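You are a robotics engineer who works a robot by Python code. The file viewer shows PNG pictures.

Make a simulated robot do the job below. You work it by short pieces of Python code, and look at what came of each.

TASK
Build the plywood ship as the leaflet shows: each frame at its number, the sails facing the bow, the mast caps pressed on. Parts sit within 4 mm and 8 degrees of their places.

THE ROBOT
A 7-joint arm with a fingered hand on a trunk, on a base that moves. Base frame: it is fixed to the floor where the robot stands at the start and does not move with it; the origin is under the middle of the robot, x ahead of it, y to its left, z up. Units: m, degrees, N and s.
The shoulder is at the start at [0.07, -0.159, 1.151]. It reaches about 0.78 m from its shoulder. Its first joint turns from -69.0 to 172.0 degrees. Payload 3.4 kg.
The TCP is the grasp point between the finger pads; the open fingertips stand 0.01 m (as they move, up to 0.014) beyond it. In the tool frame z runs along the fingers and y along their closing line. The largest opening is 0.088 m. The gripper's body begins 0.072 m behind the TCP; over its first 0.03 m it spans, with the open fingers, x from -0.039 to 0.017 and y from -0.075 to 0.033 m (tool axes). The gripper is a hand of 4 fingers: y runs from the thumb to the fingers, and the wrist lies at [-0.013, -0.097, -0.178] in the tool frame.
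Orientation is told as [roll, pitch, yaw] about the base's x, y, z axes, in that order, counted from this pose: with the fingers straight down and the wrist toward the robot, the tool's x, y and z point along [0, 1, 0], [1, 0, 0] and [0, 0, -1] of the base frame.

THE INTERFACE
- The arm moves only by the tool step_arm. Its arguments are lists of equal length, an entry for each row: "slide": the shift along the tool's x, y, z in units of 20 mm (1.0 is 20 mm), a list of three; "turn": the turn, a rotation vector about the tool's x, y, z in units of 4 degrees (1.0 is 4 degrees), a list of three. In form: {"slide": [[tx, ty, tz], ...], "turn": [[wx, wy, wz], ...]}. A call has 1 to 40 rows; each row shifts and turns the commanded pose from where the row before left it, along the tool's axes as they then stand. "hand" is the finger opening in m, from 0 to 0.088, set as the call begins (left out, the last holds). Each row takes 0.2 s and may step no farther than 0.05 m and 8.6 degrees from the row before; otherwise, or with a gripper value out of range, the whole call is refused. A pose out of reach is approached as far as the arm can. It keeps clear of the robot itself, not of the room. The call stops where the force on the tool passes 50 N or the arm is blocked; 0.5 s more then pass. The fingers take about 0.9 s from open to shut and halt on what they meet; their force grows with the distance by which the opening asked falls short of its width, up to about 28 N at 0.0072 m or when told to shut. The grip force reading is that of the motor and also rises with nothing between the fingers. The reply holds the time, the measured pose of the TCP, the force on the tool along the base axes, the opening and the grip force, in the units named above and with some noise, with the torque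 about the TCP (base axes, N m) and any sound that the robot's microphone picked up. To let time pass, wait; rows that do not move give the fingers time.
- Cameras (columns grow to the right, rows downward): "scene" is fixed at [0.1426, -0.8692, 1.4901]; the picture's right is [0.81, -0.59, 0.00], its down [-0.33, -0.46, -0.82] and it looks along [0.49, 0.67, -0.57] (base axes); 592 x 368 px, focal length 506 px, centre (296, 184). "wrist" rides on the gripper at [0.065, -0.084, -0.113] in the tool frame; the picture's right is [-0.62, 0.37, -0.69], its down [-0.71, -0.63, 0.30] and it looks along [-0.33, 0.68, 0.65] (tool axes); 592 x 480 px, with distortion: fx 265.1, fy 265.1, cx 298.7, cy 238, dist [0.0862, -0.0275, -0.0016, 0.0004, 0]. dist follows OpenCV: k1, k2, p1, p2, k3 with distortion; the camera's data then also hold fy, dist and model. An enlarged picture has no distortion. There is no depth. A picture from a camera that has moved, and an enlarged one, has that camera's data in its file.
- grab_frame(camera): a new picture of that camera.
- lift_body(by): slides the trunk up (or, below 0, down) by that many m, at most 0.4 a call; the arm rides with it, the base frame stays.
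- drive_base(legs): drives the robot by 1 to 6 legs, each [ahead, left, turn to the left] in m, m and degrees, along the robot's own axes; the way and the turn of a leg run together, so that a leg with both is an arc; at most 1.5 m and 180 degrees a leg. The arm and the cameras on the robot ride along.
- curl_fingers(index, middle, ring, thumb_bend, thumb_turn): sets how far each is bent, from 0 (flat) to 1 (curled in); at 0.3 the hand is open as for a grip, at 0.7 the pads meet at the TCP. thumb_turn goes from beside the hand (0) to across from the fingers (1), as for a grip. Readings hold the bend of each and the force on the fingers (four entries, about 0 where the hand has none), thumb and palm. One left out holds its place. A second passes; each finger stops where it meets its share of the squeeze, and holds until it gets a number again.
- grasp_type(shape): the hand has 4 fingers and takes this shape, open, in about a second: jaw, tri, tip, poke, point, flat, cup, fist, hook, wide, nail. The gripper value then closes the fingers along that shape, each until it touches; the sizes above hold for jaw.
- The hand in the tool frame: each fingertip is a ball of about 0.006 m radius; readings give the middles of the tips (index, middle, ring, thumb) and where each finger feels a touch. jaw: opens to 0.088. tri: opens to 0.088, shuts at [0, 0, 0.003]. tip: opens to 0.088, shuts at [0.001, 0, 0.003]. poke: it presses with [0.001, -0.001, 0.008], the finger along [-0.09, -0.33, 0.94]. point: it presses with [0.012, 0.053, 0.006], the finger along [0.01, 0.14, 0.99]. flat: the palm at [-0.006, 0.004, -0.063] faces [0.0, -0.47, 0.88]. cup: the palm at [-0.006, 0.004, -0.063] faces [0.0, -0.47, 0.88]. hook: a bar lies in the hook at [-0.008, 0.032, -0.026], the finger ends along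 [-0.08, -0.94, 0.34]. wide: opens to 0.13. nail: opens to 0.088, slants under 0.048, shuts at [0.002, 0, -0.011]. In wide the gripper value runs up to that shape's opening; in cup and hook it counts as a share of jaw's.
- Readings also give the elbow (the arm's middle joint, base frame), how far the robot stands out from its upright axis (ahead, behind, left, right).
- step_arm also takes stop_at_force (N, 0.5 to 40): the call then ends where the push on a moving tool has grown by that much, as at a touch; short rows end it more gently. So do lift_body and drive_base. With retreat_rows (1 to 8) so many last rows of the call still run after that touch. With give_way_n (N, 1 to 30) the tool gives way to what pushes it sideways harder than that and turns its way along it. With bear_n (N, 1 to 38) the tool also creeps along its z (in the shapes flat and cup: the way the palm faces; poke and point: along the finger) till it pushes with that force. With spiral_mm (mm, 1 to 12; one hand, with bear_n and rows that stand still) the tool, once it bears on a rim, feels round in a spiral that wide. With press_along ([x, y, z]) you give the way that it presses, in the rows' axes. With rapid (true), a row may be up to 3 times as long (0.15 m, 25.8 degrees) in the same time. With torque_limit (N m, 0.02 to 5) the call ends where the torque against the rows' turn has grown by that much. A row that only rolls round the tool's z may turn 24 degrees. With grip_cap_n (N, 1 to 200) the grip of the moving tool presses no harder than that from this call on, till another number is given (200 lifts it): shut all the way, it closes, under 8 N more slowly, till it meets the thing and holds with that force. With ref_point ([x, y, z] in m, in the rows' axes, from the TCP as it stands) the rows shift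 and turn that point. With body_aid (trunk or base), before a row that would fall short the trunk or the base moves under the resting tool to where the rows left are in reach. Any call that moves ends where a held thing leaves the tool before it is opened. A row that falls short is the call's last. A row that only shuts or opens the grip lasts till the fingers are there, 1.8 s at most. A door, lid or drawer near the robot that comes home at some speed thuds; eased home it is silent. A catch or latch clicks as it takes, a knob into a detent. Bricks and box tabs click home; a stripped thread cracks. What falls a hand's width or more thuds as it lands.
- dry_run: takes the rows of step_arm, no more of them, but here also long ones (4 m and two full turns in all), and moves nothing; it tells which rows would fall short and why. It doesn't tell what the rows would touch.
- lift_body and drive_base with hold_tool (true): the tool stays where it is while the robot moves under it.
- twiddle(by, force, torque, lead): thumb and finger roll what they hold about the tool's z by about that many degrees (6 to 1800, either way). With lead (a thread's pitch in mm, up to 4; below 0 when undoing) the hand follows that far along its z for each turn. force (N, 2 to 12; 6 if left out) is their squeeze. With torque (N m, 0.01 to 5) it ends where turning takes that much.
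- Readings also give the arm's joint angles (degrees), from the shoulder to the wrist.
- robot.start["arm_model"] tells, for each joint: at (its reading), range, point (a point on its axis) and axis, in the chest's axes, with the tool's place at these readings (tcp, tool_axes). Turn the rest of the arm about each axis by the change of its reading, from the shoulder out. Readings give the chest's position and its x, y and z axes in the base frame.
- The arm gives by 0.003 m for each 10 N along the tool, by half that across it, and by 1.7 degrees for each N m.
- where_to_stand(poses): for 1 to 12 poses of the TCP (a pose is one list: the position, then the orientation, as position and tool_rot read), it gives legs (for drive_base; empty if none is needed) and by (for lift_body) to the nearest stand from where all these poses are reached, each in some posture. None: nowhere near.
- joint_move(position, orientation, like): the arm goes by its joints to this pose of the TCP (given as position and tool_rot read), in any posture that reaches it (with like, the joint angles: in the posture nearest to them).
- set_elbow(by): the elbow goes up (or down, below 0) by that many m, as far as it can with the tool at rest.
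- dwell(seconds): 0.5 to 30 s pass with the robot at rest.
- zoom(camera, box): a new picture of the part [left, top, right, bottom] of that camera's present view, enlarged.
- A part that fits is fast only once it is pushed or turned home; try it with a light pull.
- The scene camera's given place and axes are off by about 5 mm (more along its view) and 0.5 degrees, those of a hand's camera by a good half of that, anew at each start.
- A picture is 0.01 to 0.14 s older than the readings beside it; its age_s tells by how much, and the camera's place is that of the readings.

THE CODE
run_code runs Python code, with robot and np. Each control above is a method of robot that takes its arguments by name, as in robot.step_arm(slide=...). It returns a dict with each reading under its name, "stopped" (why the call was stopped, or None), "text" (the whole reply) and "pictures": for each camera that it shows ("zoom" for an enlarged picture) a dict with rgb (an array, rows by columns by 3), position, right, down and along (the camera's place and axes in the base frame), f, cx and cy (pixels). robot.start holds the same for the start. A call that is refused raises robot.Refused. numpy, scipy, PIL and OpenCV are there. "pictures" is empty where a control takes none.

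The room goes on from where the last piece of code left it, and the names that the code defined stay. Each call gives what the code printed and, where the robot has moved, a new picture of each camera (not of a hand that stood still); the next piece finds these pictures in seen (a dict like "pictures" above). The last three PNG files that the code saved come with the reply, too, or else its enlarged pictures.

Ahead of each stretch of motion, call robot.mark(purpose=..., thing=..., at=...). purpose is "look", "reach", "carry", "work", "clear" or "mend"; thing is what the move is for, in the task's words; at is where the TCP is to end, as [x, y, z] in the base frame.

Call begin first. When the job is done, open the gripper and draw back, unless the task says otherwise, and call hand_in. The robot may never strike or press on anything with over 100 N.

Request:
begin()

```text
The code runs in /workdir/runs/start0.
t: 0.0
position: [0.2684, -0.4382, 1.0209]
tool_rot: [0.1, 0.0, 0.0]
contact_force: [0.2, -1.3, -0.4]
moment: [-0.03, 0.02, 0.0]
gripper_width: 0.0874
grasp_force: 0.1
shape: jaw
bend: [0.3, 0.3, 0.3, 0.3, 0.97]
finger forces: [0.0, 0.0, 0.0, 0.1, 0.0, 0.1]
fingertips: [[0.0053, 0.0489, 0.0016], [-0.0079, 0.0505, 0.0034], [-0.0225, 0.0496, 0.0004], [0.0, -0.0497, 0.0014]]
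joint angles: [164.1, 11.6, -72.5, 125.6, -110.7, 50.6, 56.1]
elbow: [0.1511, -0.2411, 1.4073]
trunk travel left (down, up): [-0.773, 0.067]
robot x, y, heading: [-0.0034, 0.0022, 0.1]
stands out: [0.333, 0.225, 0.221, 0.504]
chest position: [0.0001, -0.0018, 1.1501]
chest axes: [[1.0, 0.0, 0.0001], [0.0, 1.0, 0.0015], [-0.0001, -0.0015, 1.0]]
at 0 s; pictures: scene, wrist
```

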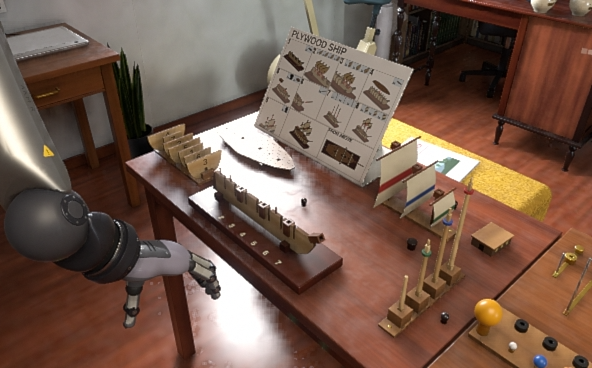

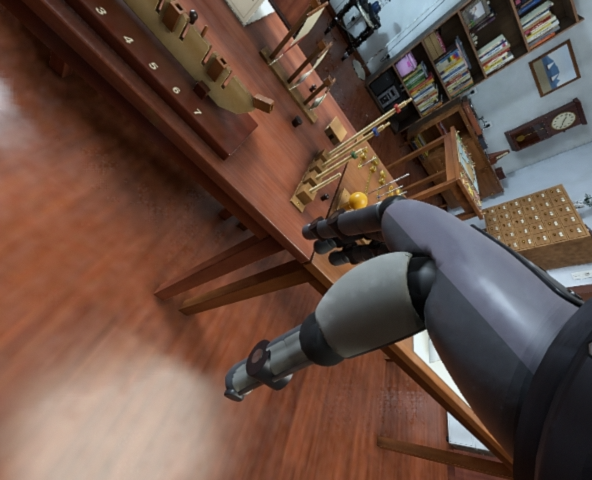

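```python
from PIL import Image
import cv2, json
print({k:v for k,v in robot.start.items() if k not in ('pictures','text')})
for k,p in robot.start['pictures'].items(): print(k,{a:b for a,b in p.items() if a!='rgb'})
def zm(box,name,cam='scene',scale=1):
    r=robot.zoom(camera=cam,box=box)
    p=r['pictures']['zoom']
    im=Image.fromarray(p['rgb'])
    if scale!=1: im=im.resize((int(im.width*scale),int(im.height*scale)),Image.LANCZOS)
    im.save(name+'.png')
    return p
p=zm([250,20,420,190],'a',scale=2)
print(p['rgb'].shape,{a:b for a,b in p.items() if a!='rgb'})
```

```text
{'stopped': None, 't': 0.0, 'position': [0.2684, -0.4382, 1.0209], 'tool_rot': [0.1, 0.0, 0.0], 'contact_force': [0.2, -1.3, -0.4], 'moment': [-0.03, 0.02, 0.0], 'gripper_width': 0.0874, 'grasp_force': 0.1, 'shape': 'jaw', 'bend': [0.3, 0.3, 0.3, 0.3, 0.97], 'finger forces': [0.0, 0.0, 0.0, 0.1, 0.0, 0.1], 'fingertips': [[0.0053, 0.0489, 0.0016], [-0.0079, 0.0505, 0.0034], [-0.0225, 0.0496, 0.0004], [0.0, -0.0497, 0.0014]], 'joint angles': [164.1, 11.6, -72.5, 125.6, -110.7, 50.6, 56.1], 'elbow': [0.1511, -0.2411, 1.4073], 'trunk travel left (down, up)': [-0.773, 0.067], 'robot x, y, heading': [-0.0034, 0.0022, 0.1], 'stands out': [0.333, 0.225, 0.221, 0.504], 'chest position': [0.0001, -0.0018, 1.1501], 'chest axes': [[1.0, 0.0, 0.0001], [0.0, 1.0, 0.0015], [-0.0001, -0.0015, 1.0]], 'arm_model': {'at': [164.13, 11.61, -72.5, 125.64, -110.68, 50.64, 56.07], 'range': [[-66.0, 170.0], [-23.0, 147.0], [-147.0, 147.0], [2.0, 144.0], [-164.0, 164.0], [-115.0, 115.0], [-172.0, 172.0]], 'point': [[0.0701, -0.0904, 0.0004], [0.0701, -0.1571, 0.0005], [0.0926, -0.1738, 0.0796], [0.1518, -0.2397, 0.2565], [0.1653, -0.32, 0.2025], [0.1726, -0.4478, 0.0504], [0.2056, -0.4479, 0.0065]], 'axis': [[0.0, -1.0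, 0.0015], [0.9619, -0.0004, -0.2735], [0.2679, -0.1999, 0.9425], [0.9339, 0.2943, -0.2031], [0.0363, -0.6431, -0.765], [0.6627, -0.5575, 0.5001], [0.6014, -0.0018, -0.7989]], 'slides': [False, False, False, False, False, False, False], 'tcp': [0.2694, -0.4356, -0.1275], 'tool_axes': [[0.0004, 1.0, -0.0019], [1.0, -0.0004, -0.0005], [-0.0005, -0.0019, -1.0]]}}
scene {'position': array([ 0.1426, -0.8692,  1.4901]), 'right': array([ 0.8078, -0.5894,  0.    ]), 'down': array([-0.3347, -0.4587, -0.8232]), 'along': array([ 0.4852,  0.665 , -0.5678]), 'f': 505.5, 'cx': 296.0, 'cy': 184.0, 'age_s': 0.03}
wrist {'position': array([ 0.1842, -0.3749,  1.134 ]), 'right': array([ 0.3697, -0.6195,  0.6925]), 'down': array([-0.6302, -0.7148, -0.3031]), 'along': array([ 0.6828, -0.3245, -0.6547]), 'f': 265.1, 'cx': 298.7, 'cy': 238.0, 'fy': 265.1, 'dist': array([ 0.0862, -0.0275, -0.0016,  0.0004,  0.    ]), 'model': 'radial', 'age_s': 0.019}
(368, 592, 3) {'position': array([ 0.1426, -0.8692,  1.4901]), 'right': array([ 0.8078, -0.5894,  0.    ]), 'down': array([-0.3347, -0.4587, -0.8232]), 'along': array([ 0.4852,  0.665 , -0.5678]), 'f': 1094.3, 'cx': 211.6, 'cy': 355.0, 'age_s': 0.03}
at 0 s; pictures: a.png
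```

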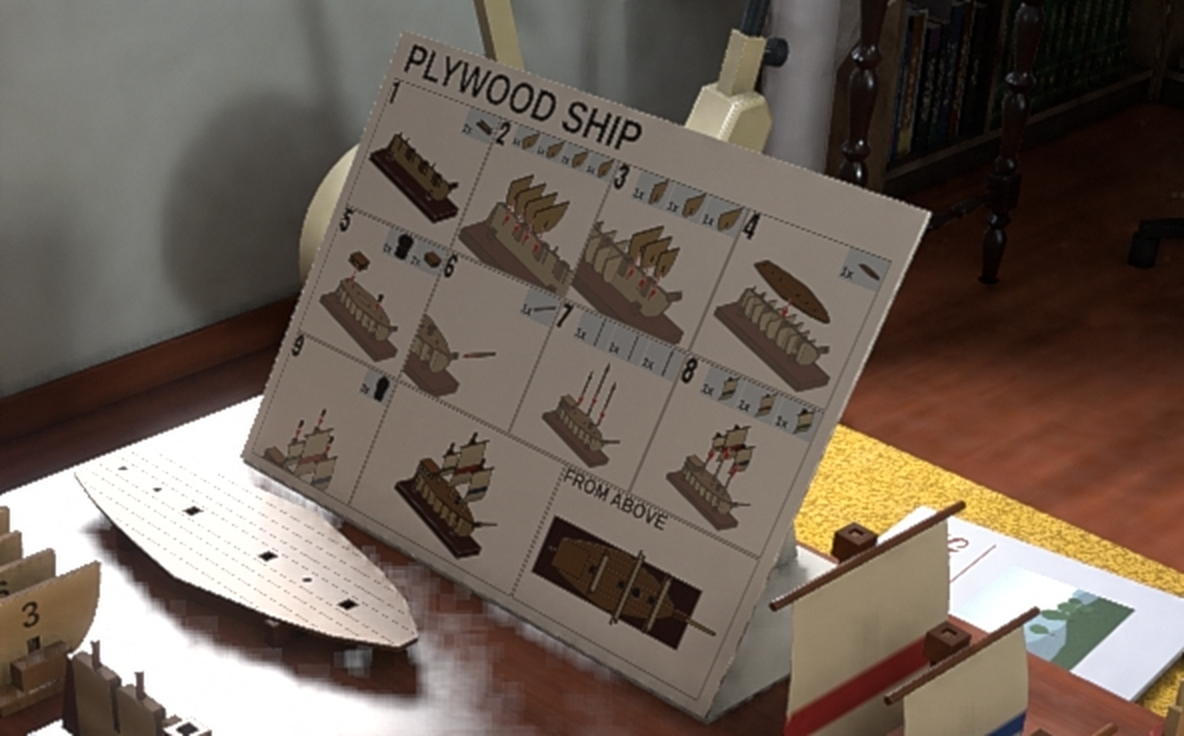

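```python
p=zm([268,32,366,93],'a',scale=2.5)
p=zm([315,55,413,116],'b',scale=2.5)
p=zm([250,72,348,133],'c',scale=2.5)
```

```text
at 0 s; pictures: a.png, b.png, c.png
```

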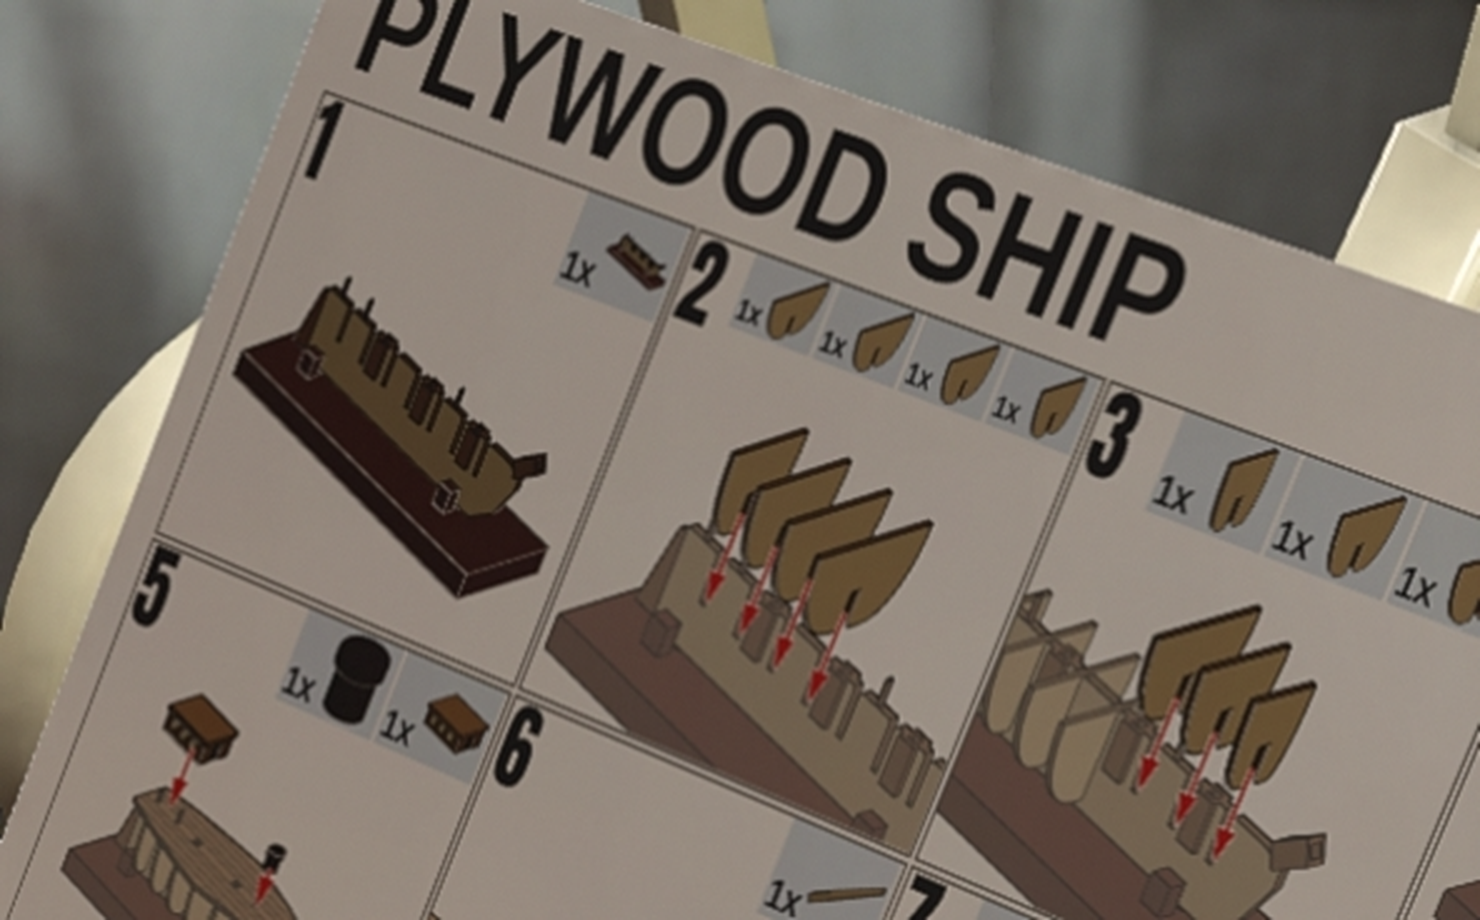

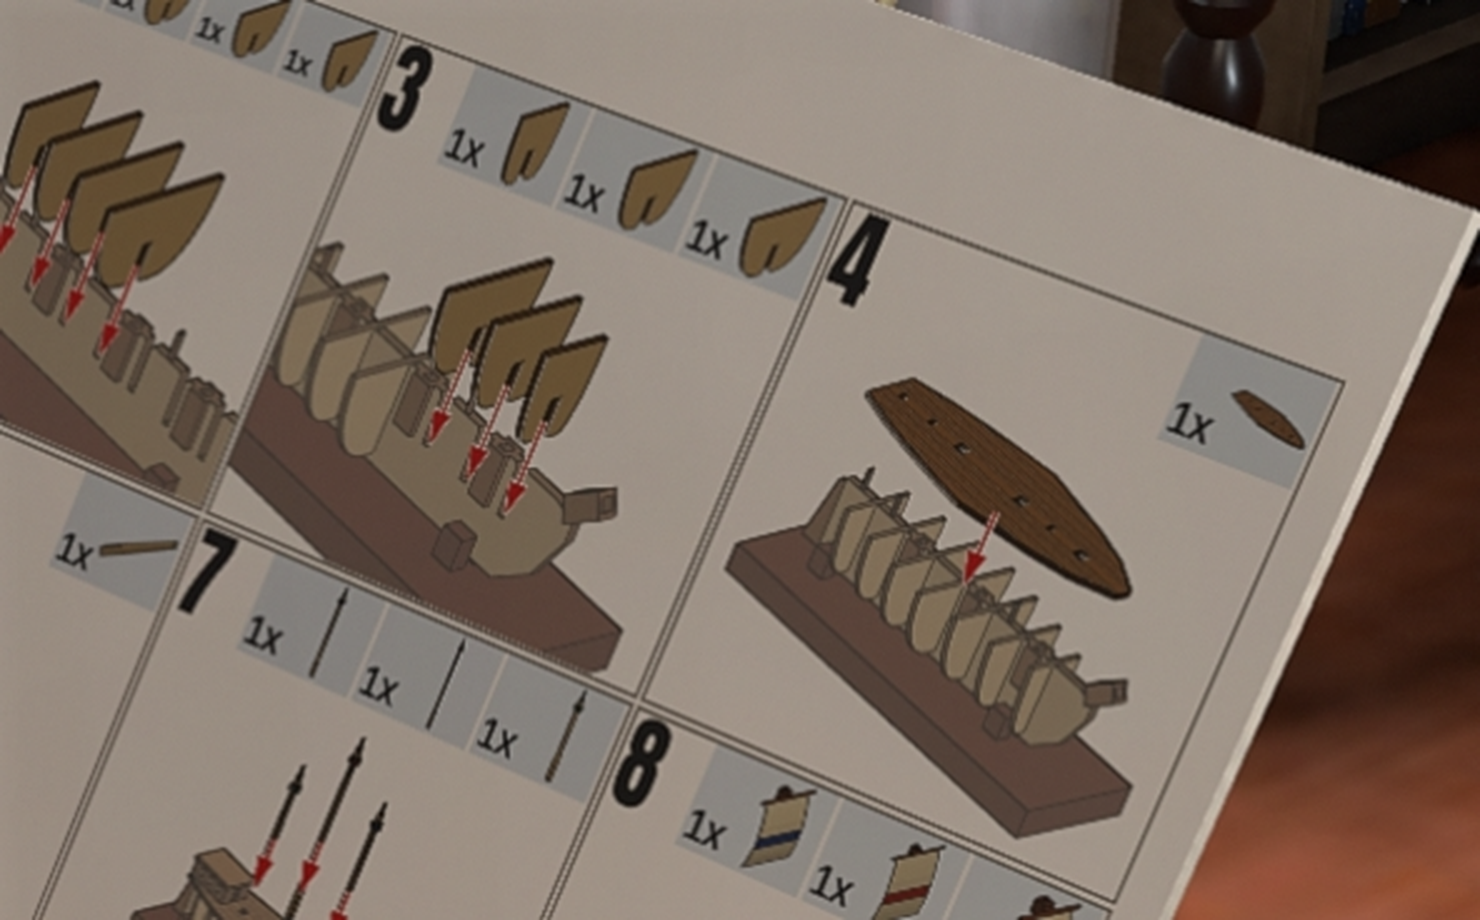

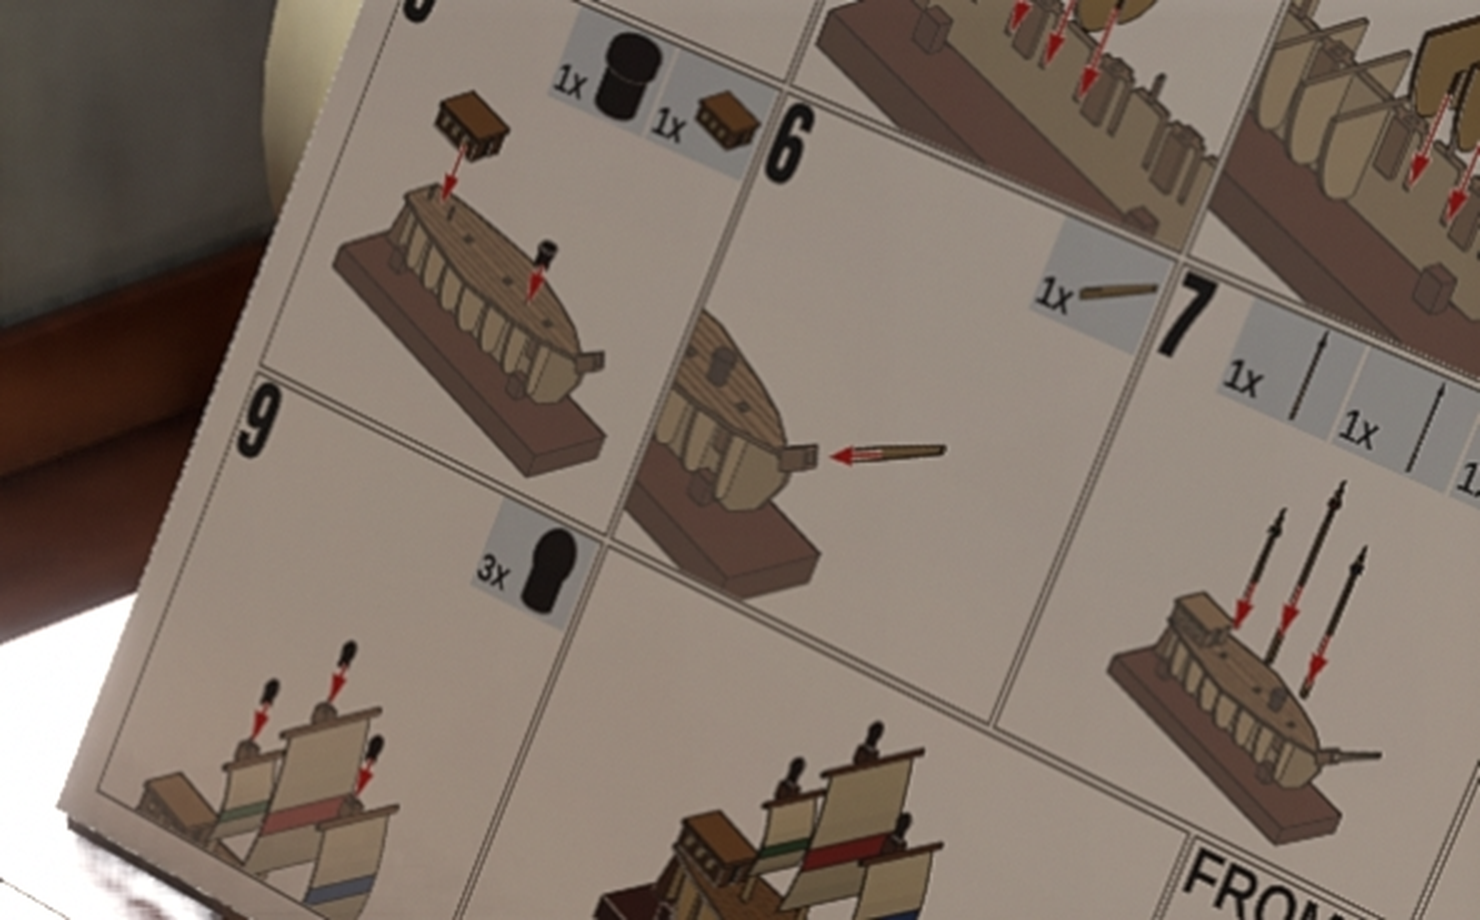

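```python
p=zm([300,85,398,146],'a',scale=2.5)
p=zm([250,100,348,161],'b',scale=2.5)
p=zm([300,125,398,186],'c',scale=2.5)
```

```text
at 0 s; pictures: a.png, b.png, c.png
```

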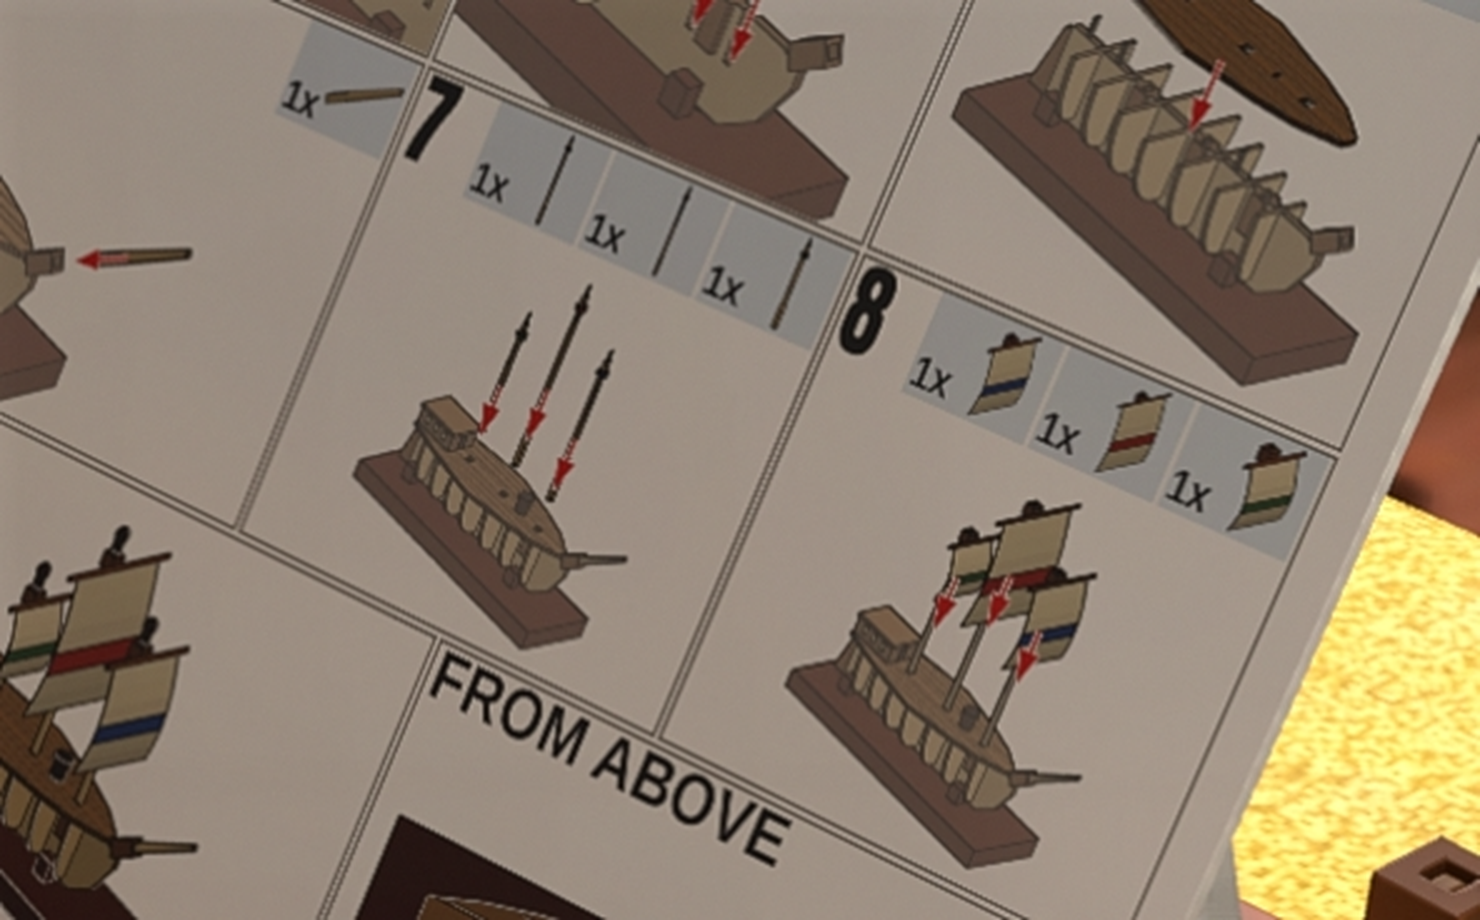

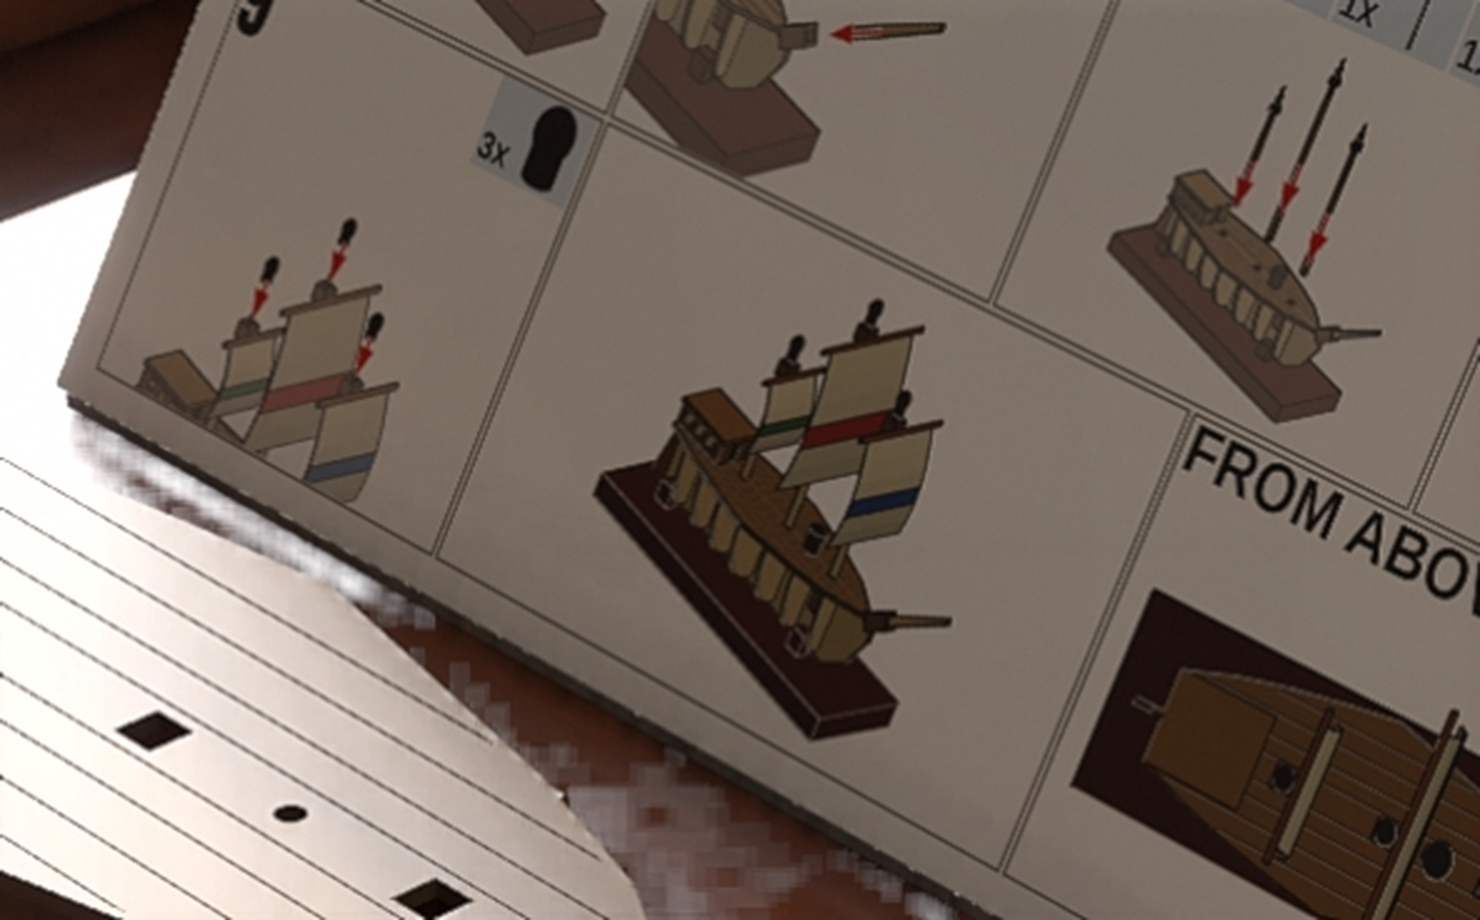

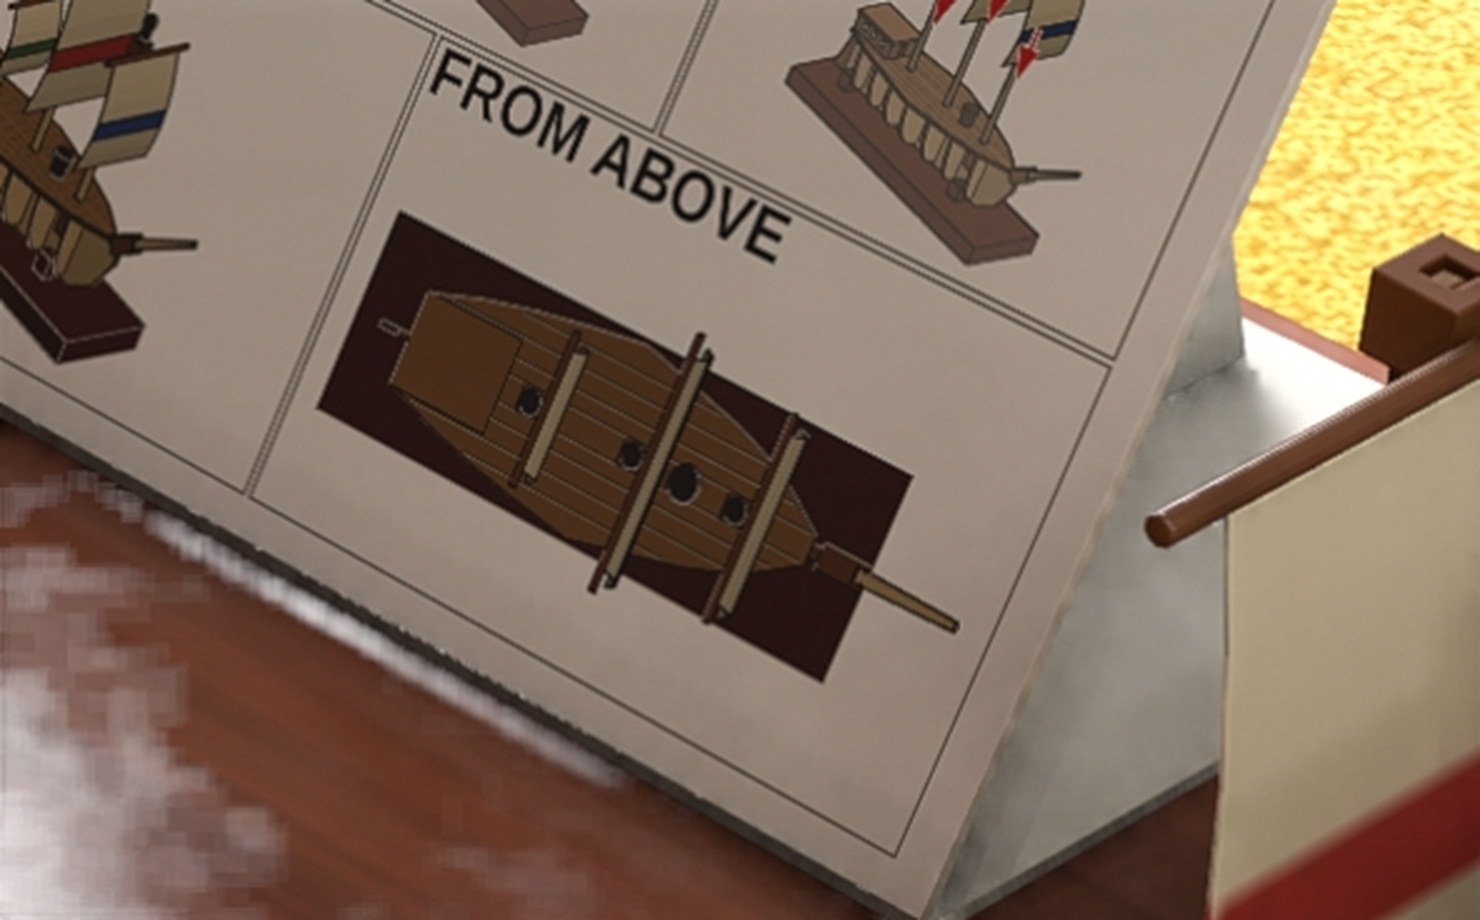

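```python
p=zm([135,120,233,185],'a',scale=2.5)
p=zm([180,160,350,295],'b',scale=2.5)
p=zm([210,115,308,176],'c',scale=2.5)
```

```text
at 0 s; pictures: a.png, b.png, c.png
```

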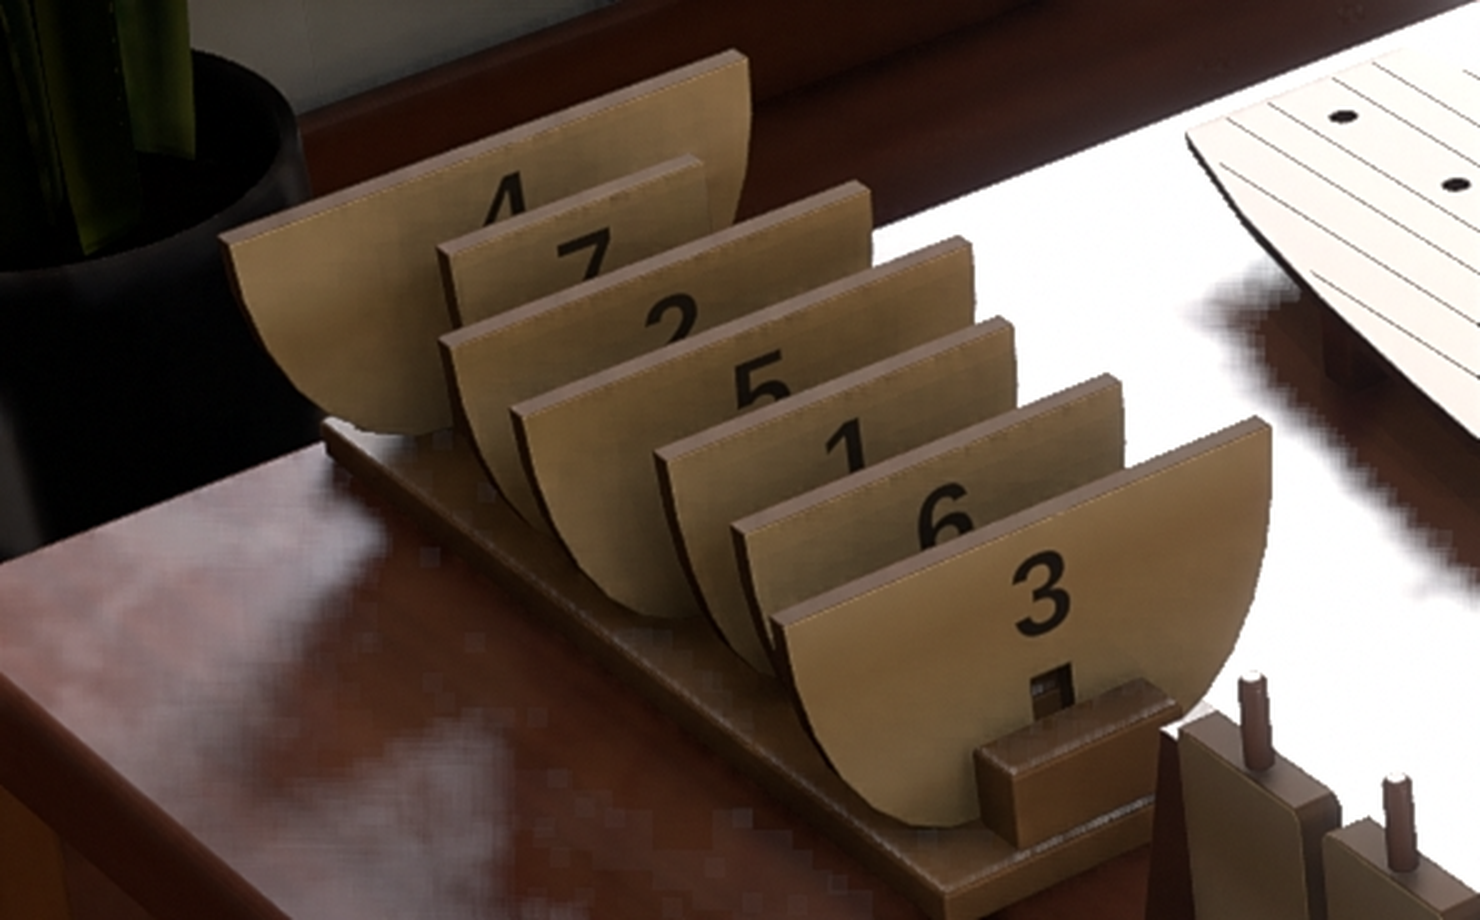

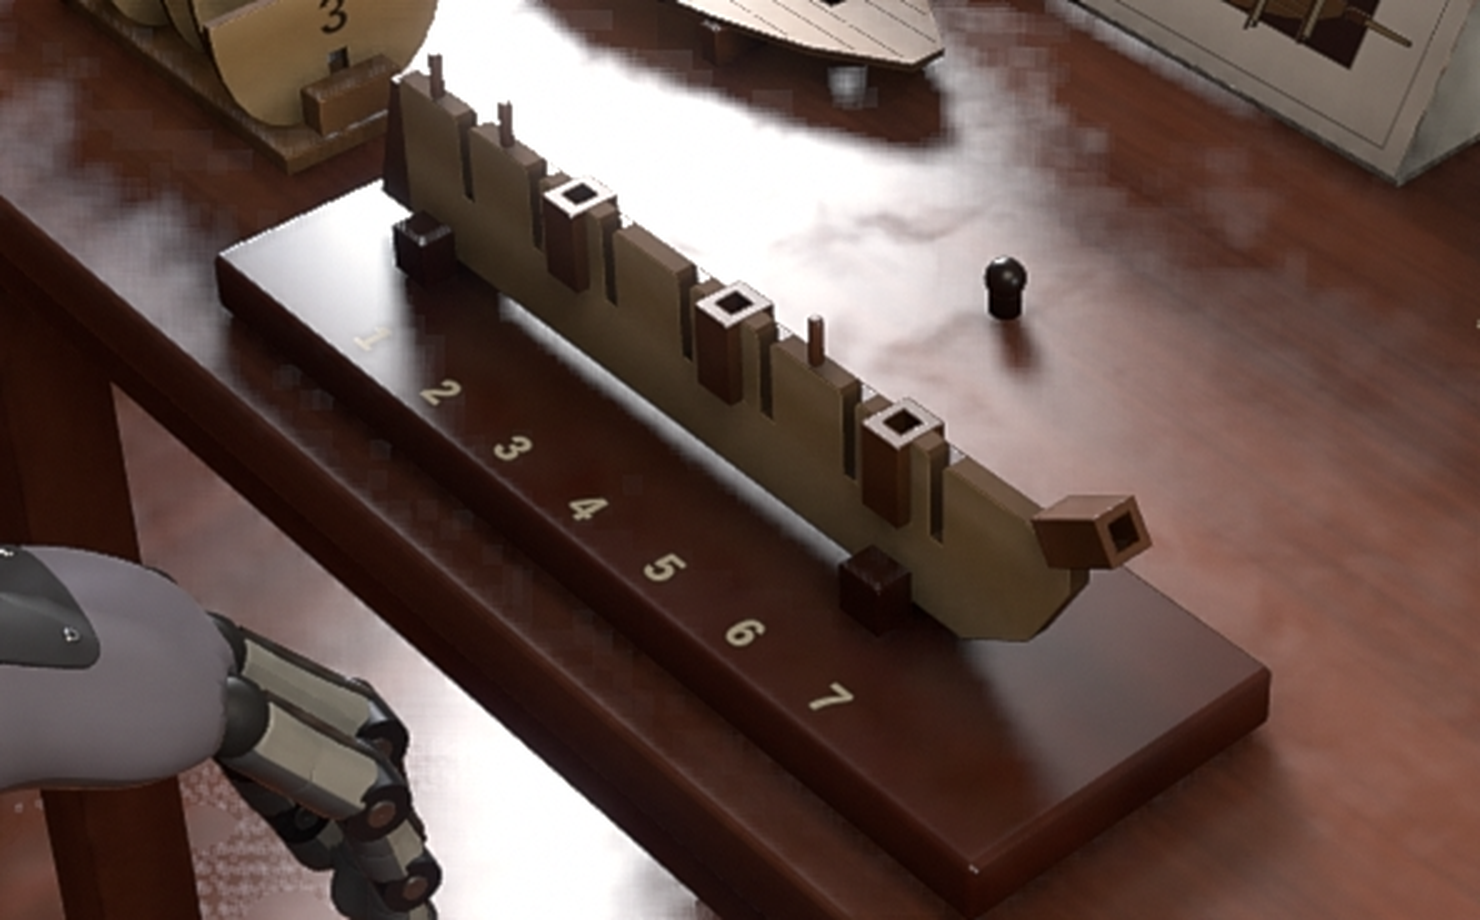

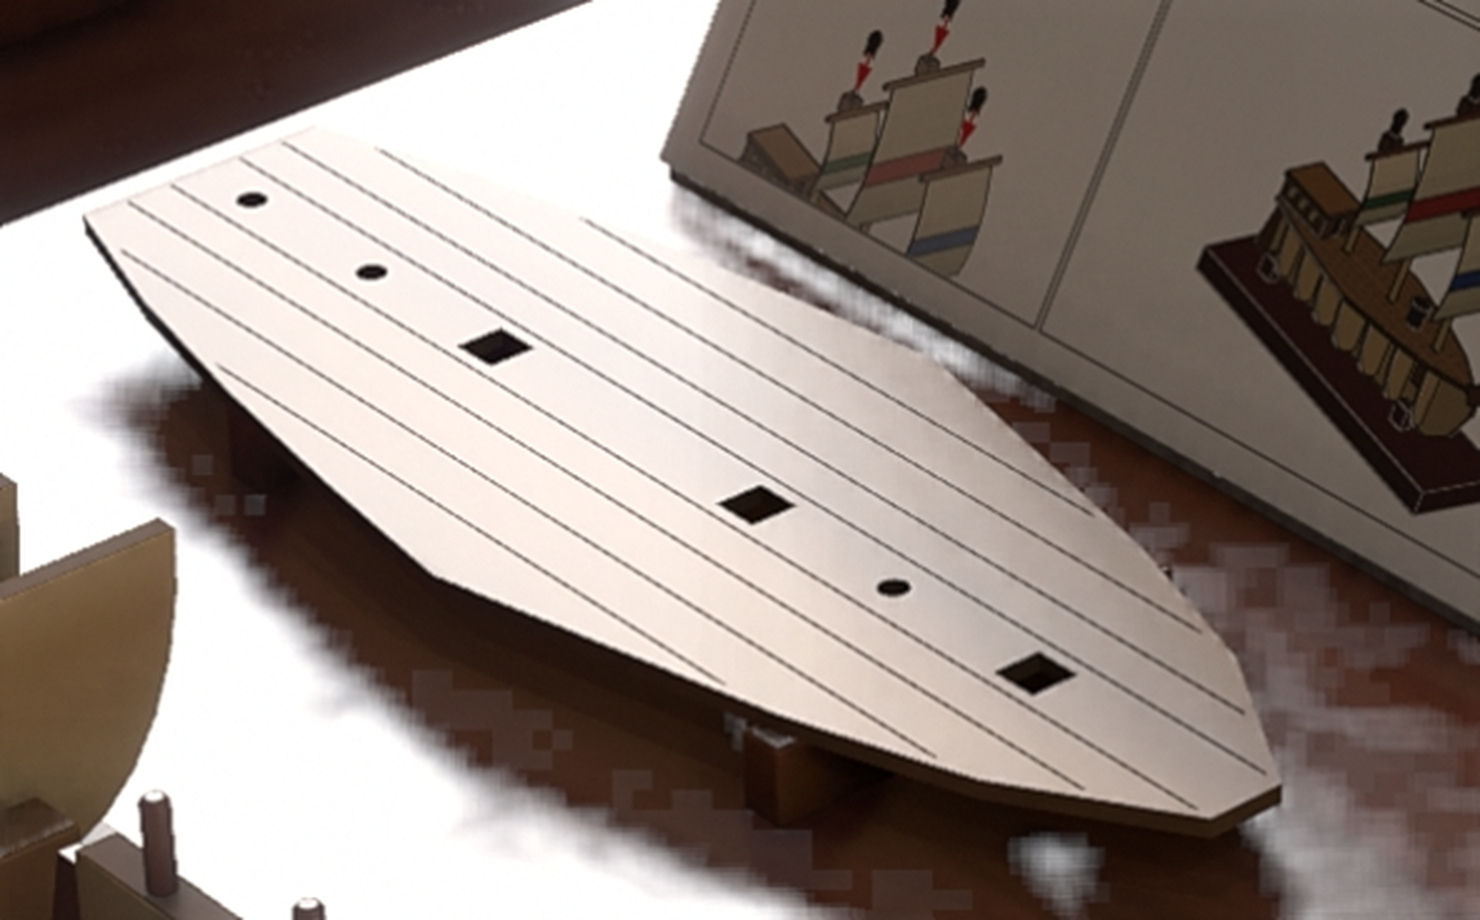

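```python
p=zm([350,125,510,250],'a',scale=2.5)
p=zm([340,215,520,345],'b',scale=2.5)
p=zm([420,175,518,260],'c',scale=2.5)
```

```text
at 0 s; pictures: a.png, b.png, c.png
```

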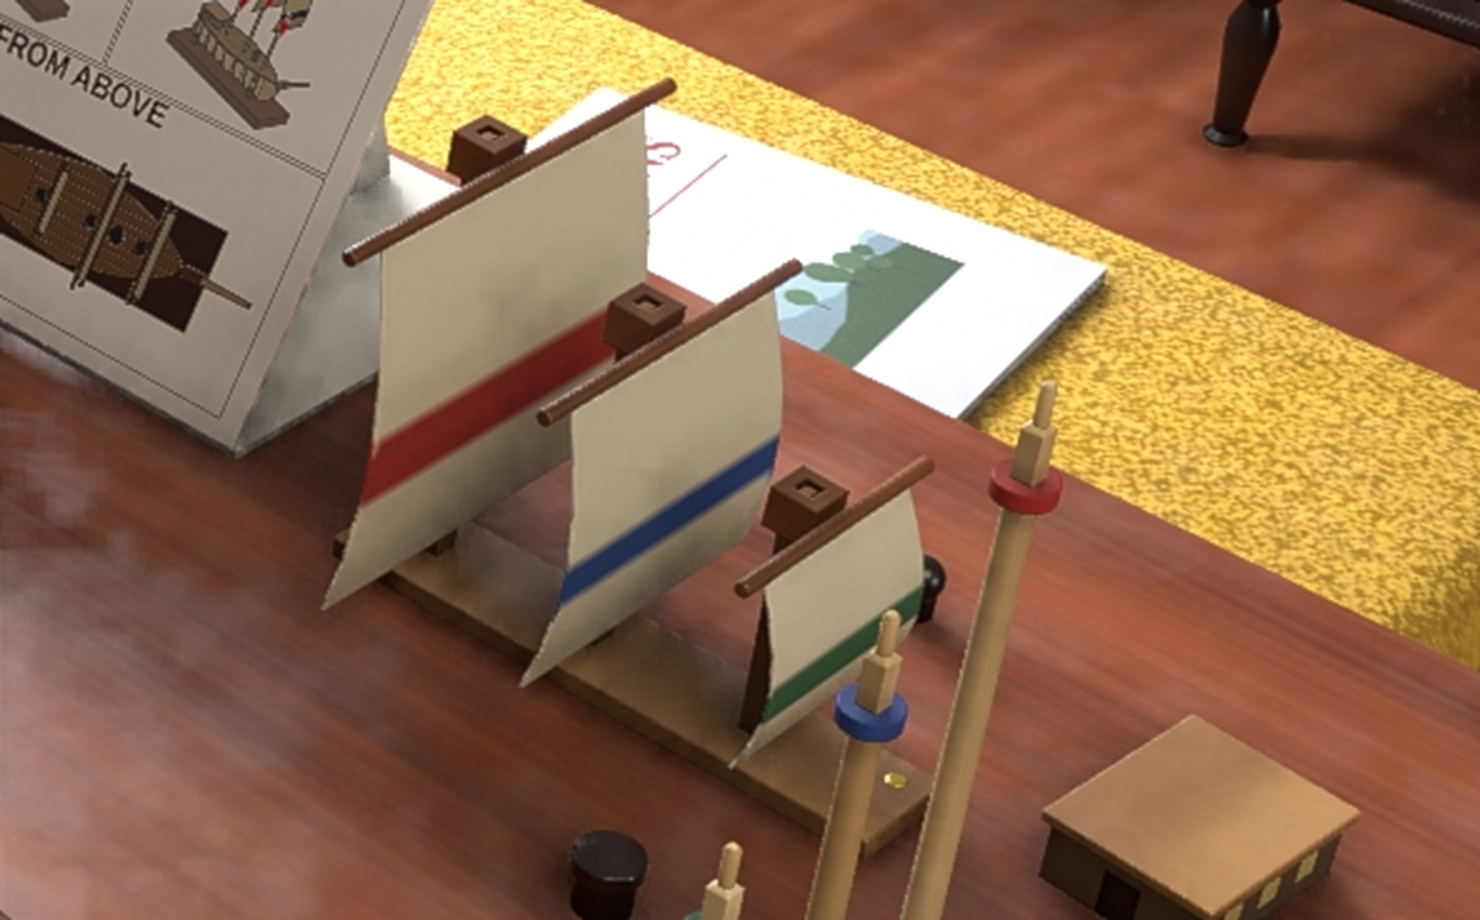

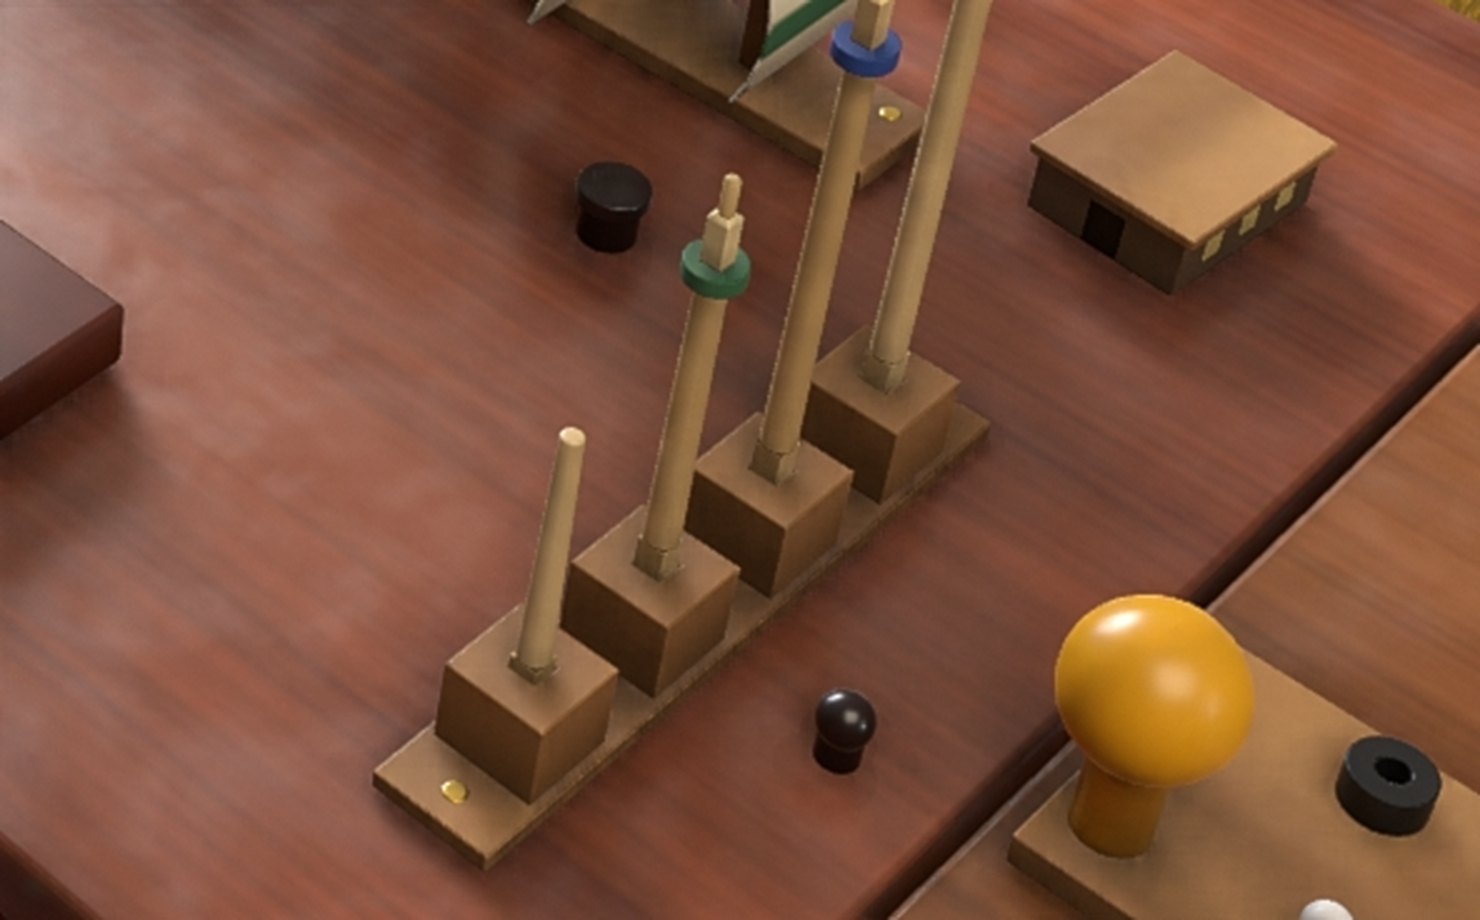

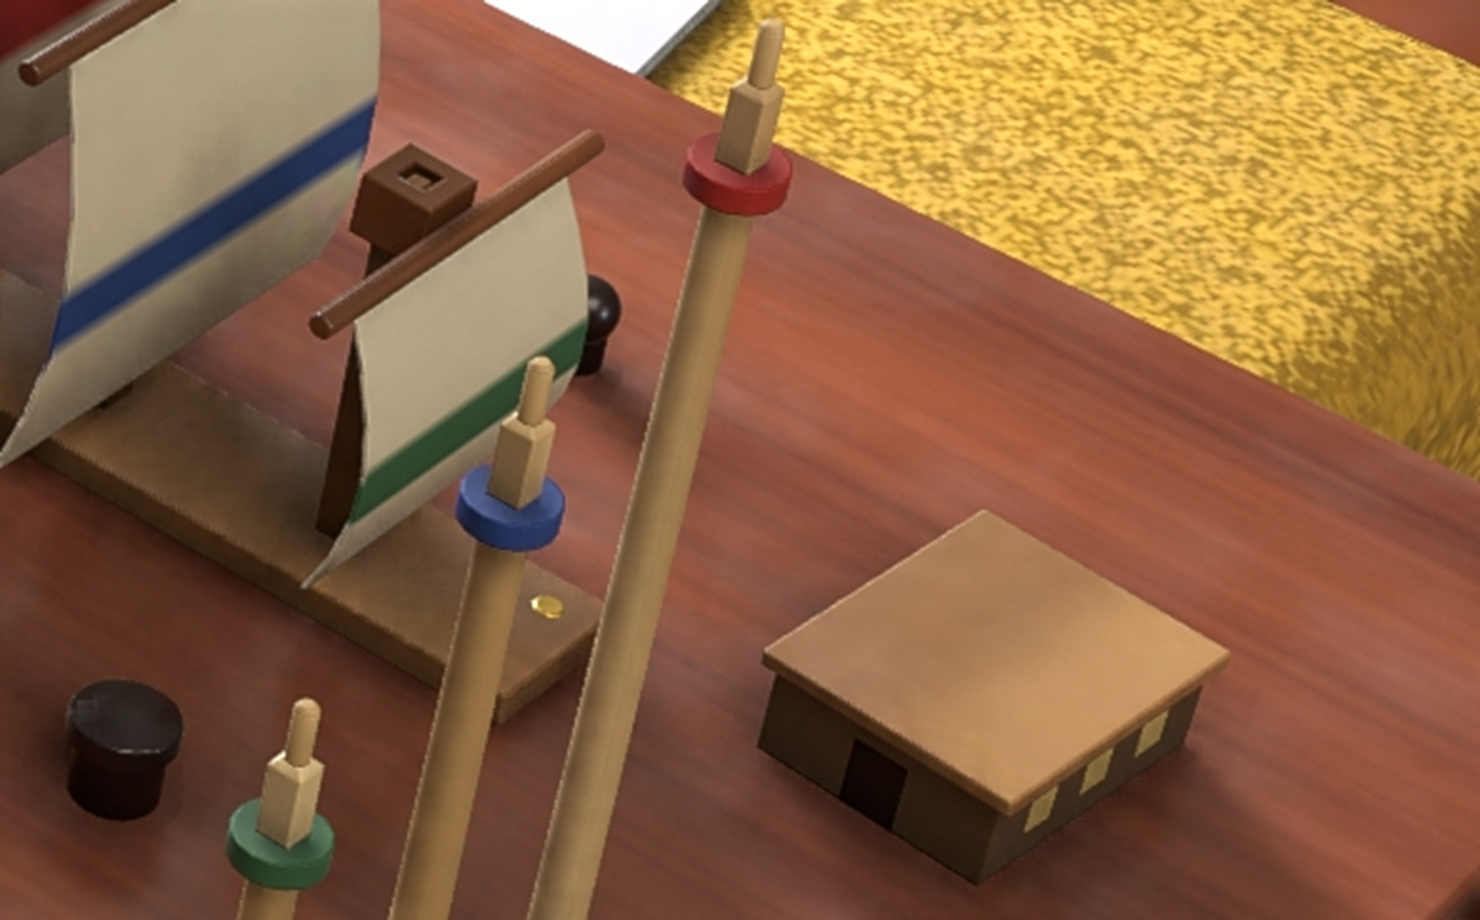

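```python
import time
from scipy.spatial.transform import Rotation as Rot
from scipy.optimize import least_squares
PICS={}
def zm(box,name,cam='scene',scale=2.5,key=None):
    r=robot.zoom(camera=cam,box=[float(b) for b in box])
    p=dict(r['pictures']['zoom']); p['scale']=scale; p['cam']=cam
    p['tcp']=r.get('position'); p['rot']=r.get('tool_rot')
    im=Image.fromarray(p['rgb'])
    if scale!=1: im=im.resize((int(im.width*scale),int(im.height*scale)),Image.LANCZOS)
    im.save(name+'.png')
    PICS[key or name]=p
    return p
p=zm([60,0,290,170],'a','wrist',key='w0_keel')
print(p['rgb'].shape,{a:b for a,b in p.items() if a!='rgb'})
p=zm([250,0,430,220],'b','wrist',key='w0_mast')
p=zm([180,160,350,295],'c',key='s0_keel')
```

```text
(483, 592, 3) {'position': array([ 0.1842, -0.3749,  1.134 ]), 'right': array([ 0.3697, -0.6195,  0.6925]), 'down': array([-0.6302, -0.7148, -0.3031]), 'along': array([ 0.6828, -0.3245, -0.6547]), 'f': 717.3, 'cx': 614.5, 'cy': 628.3, 'age_s': 0.019, 'scale': 2.5, 'cam': 'wrist', 'tcp': None, 'rot': None}
at 0 s; pictures: a.png, b.png, c.png
```

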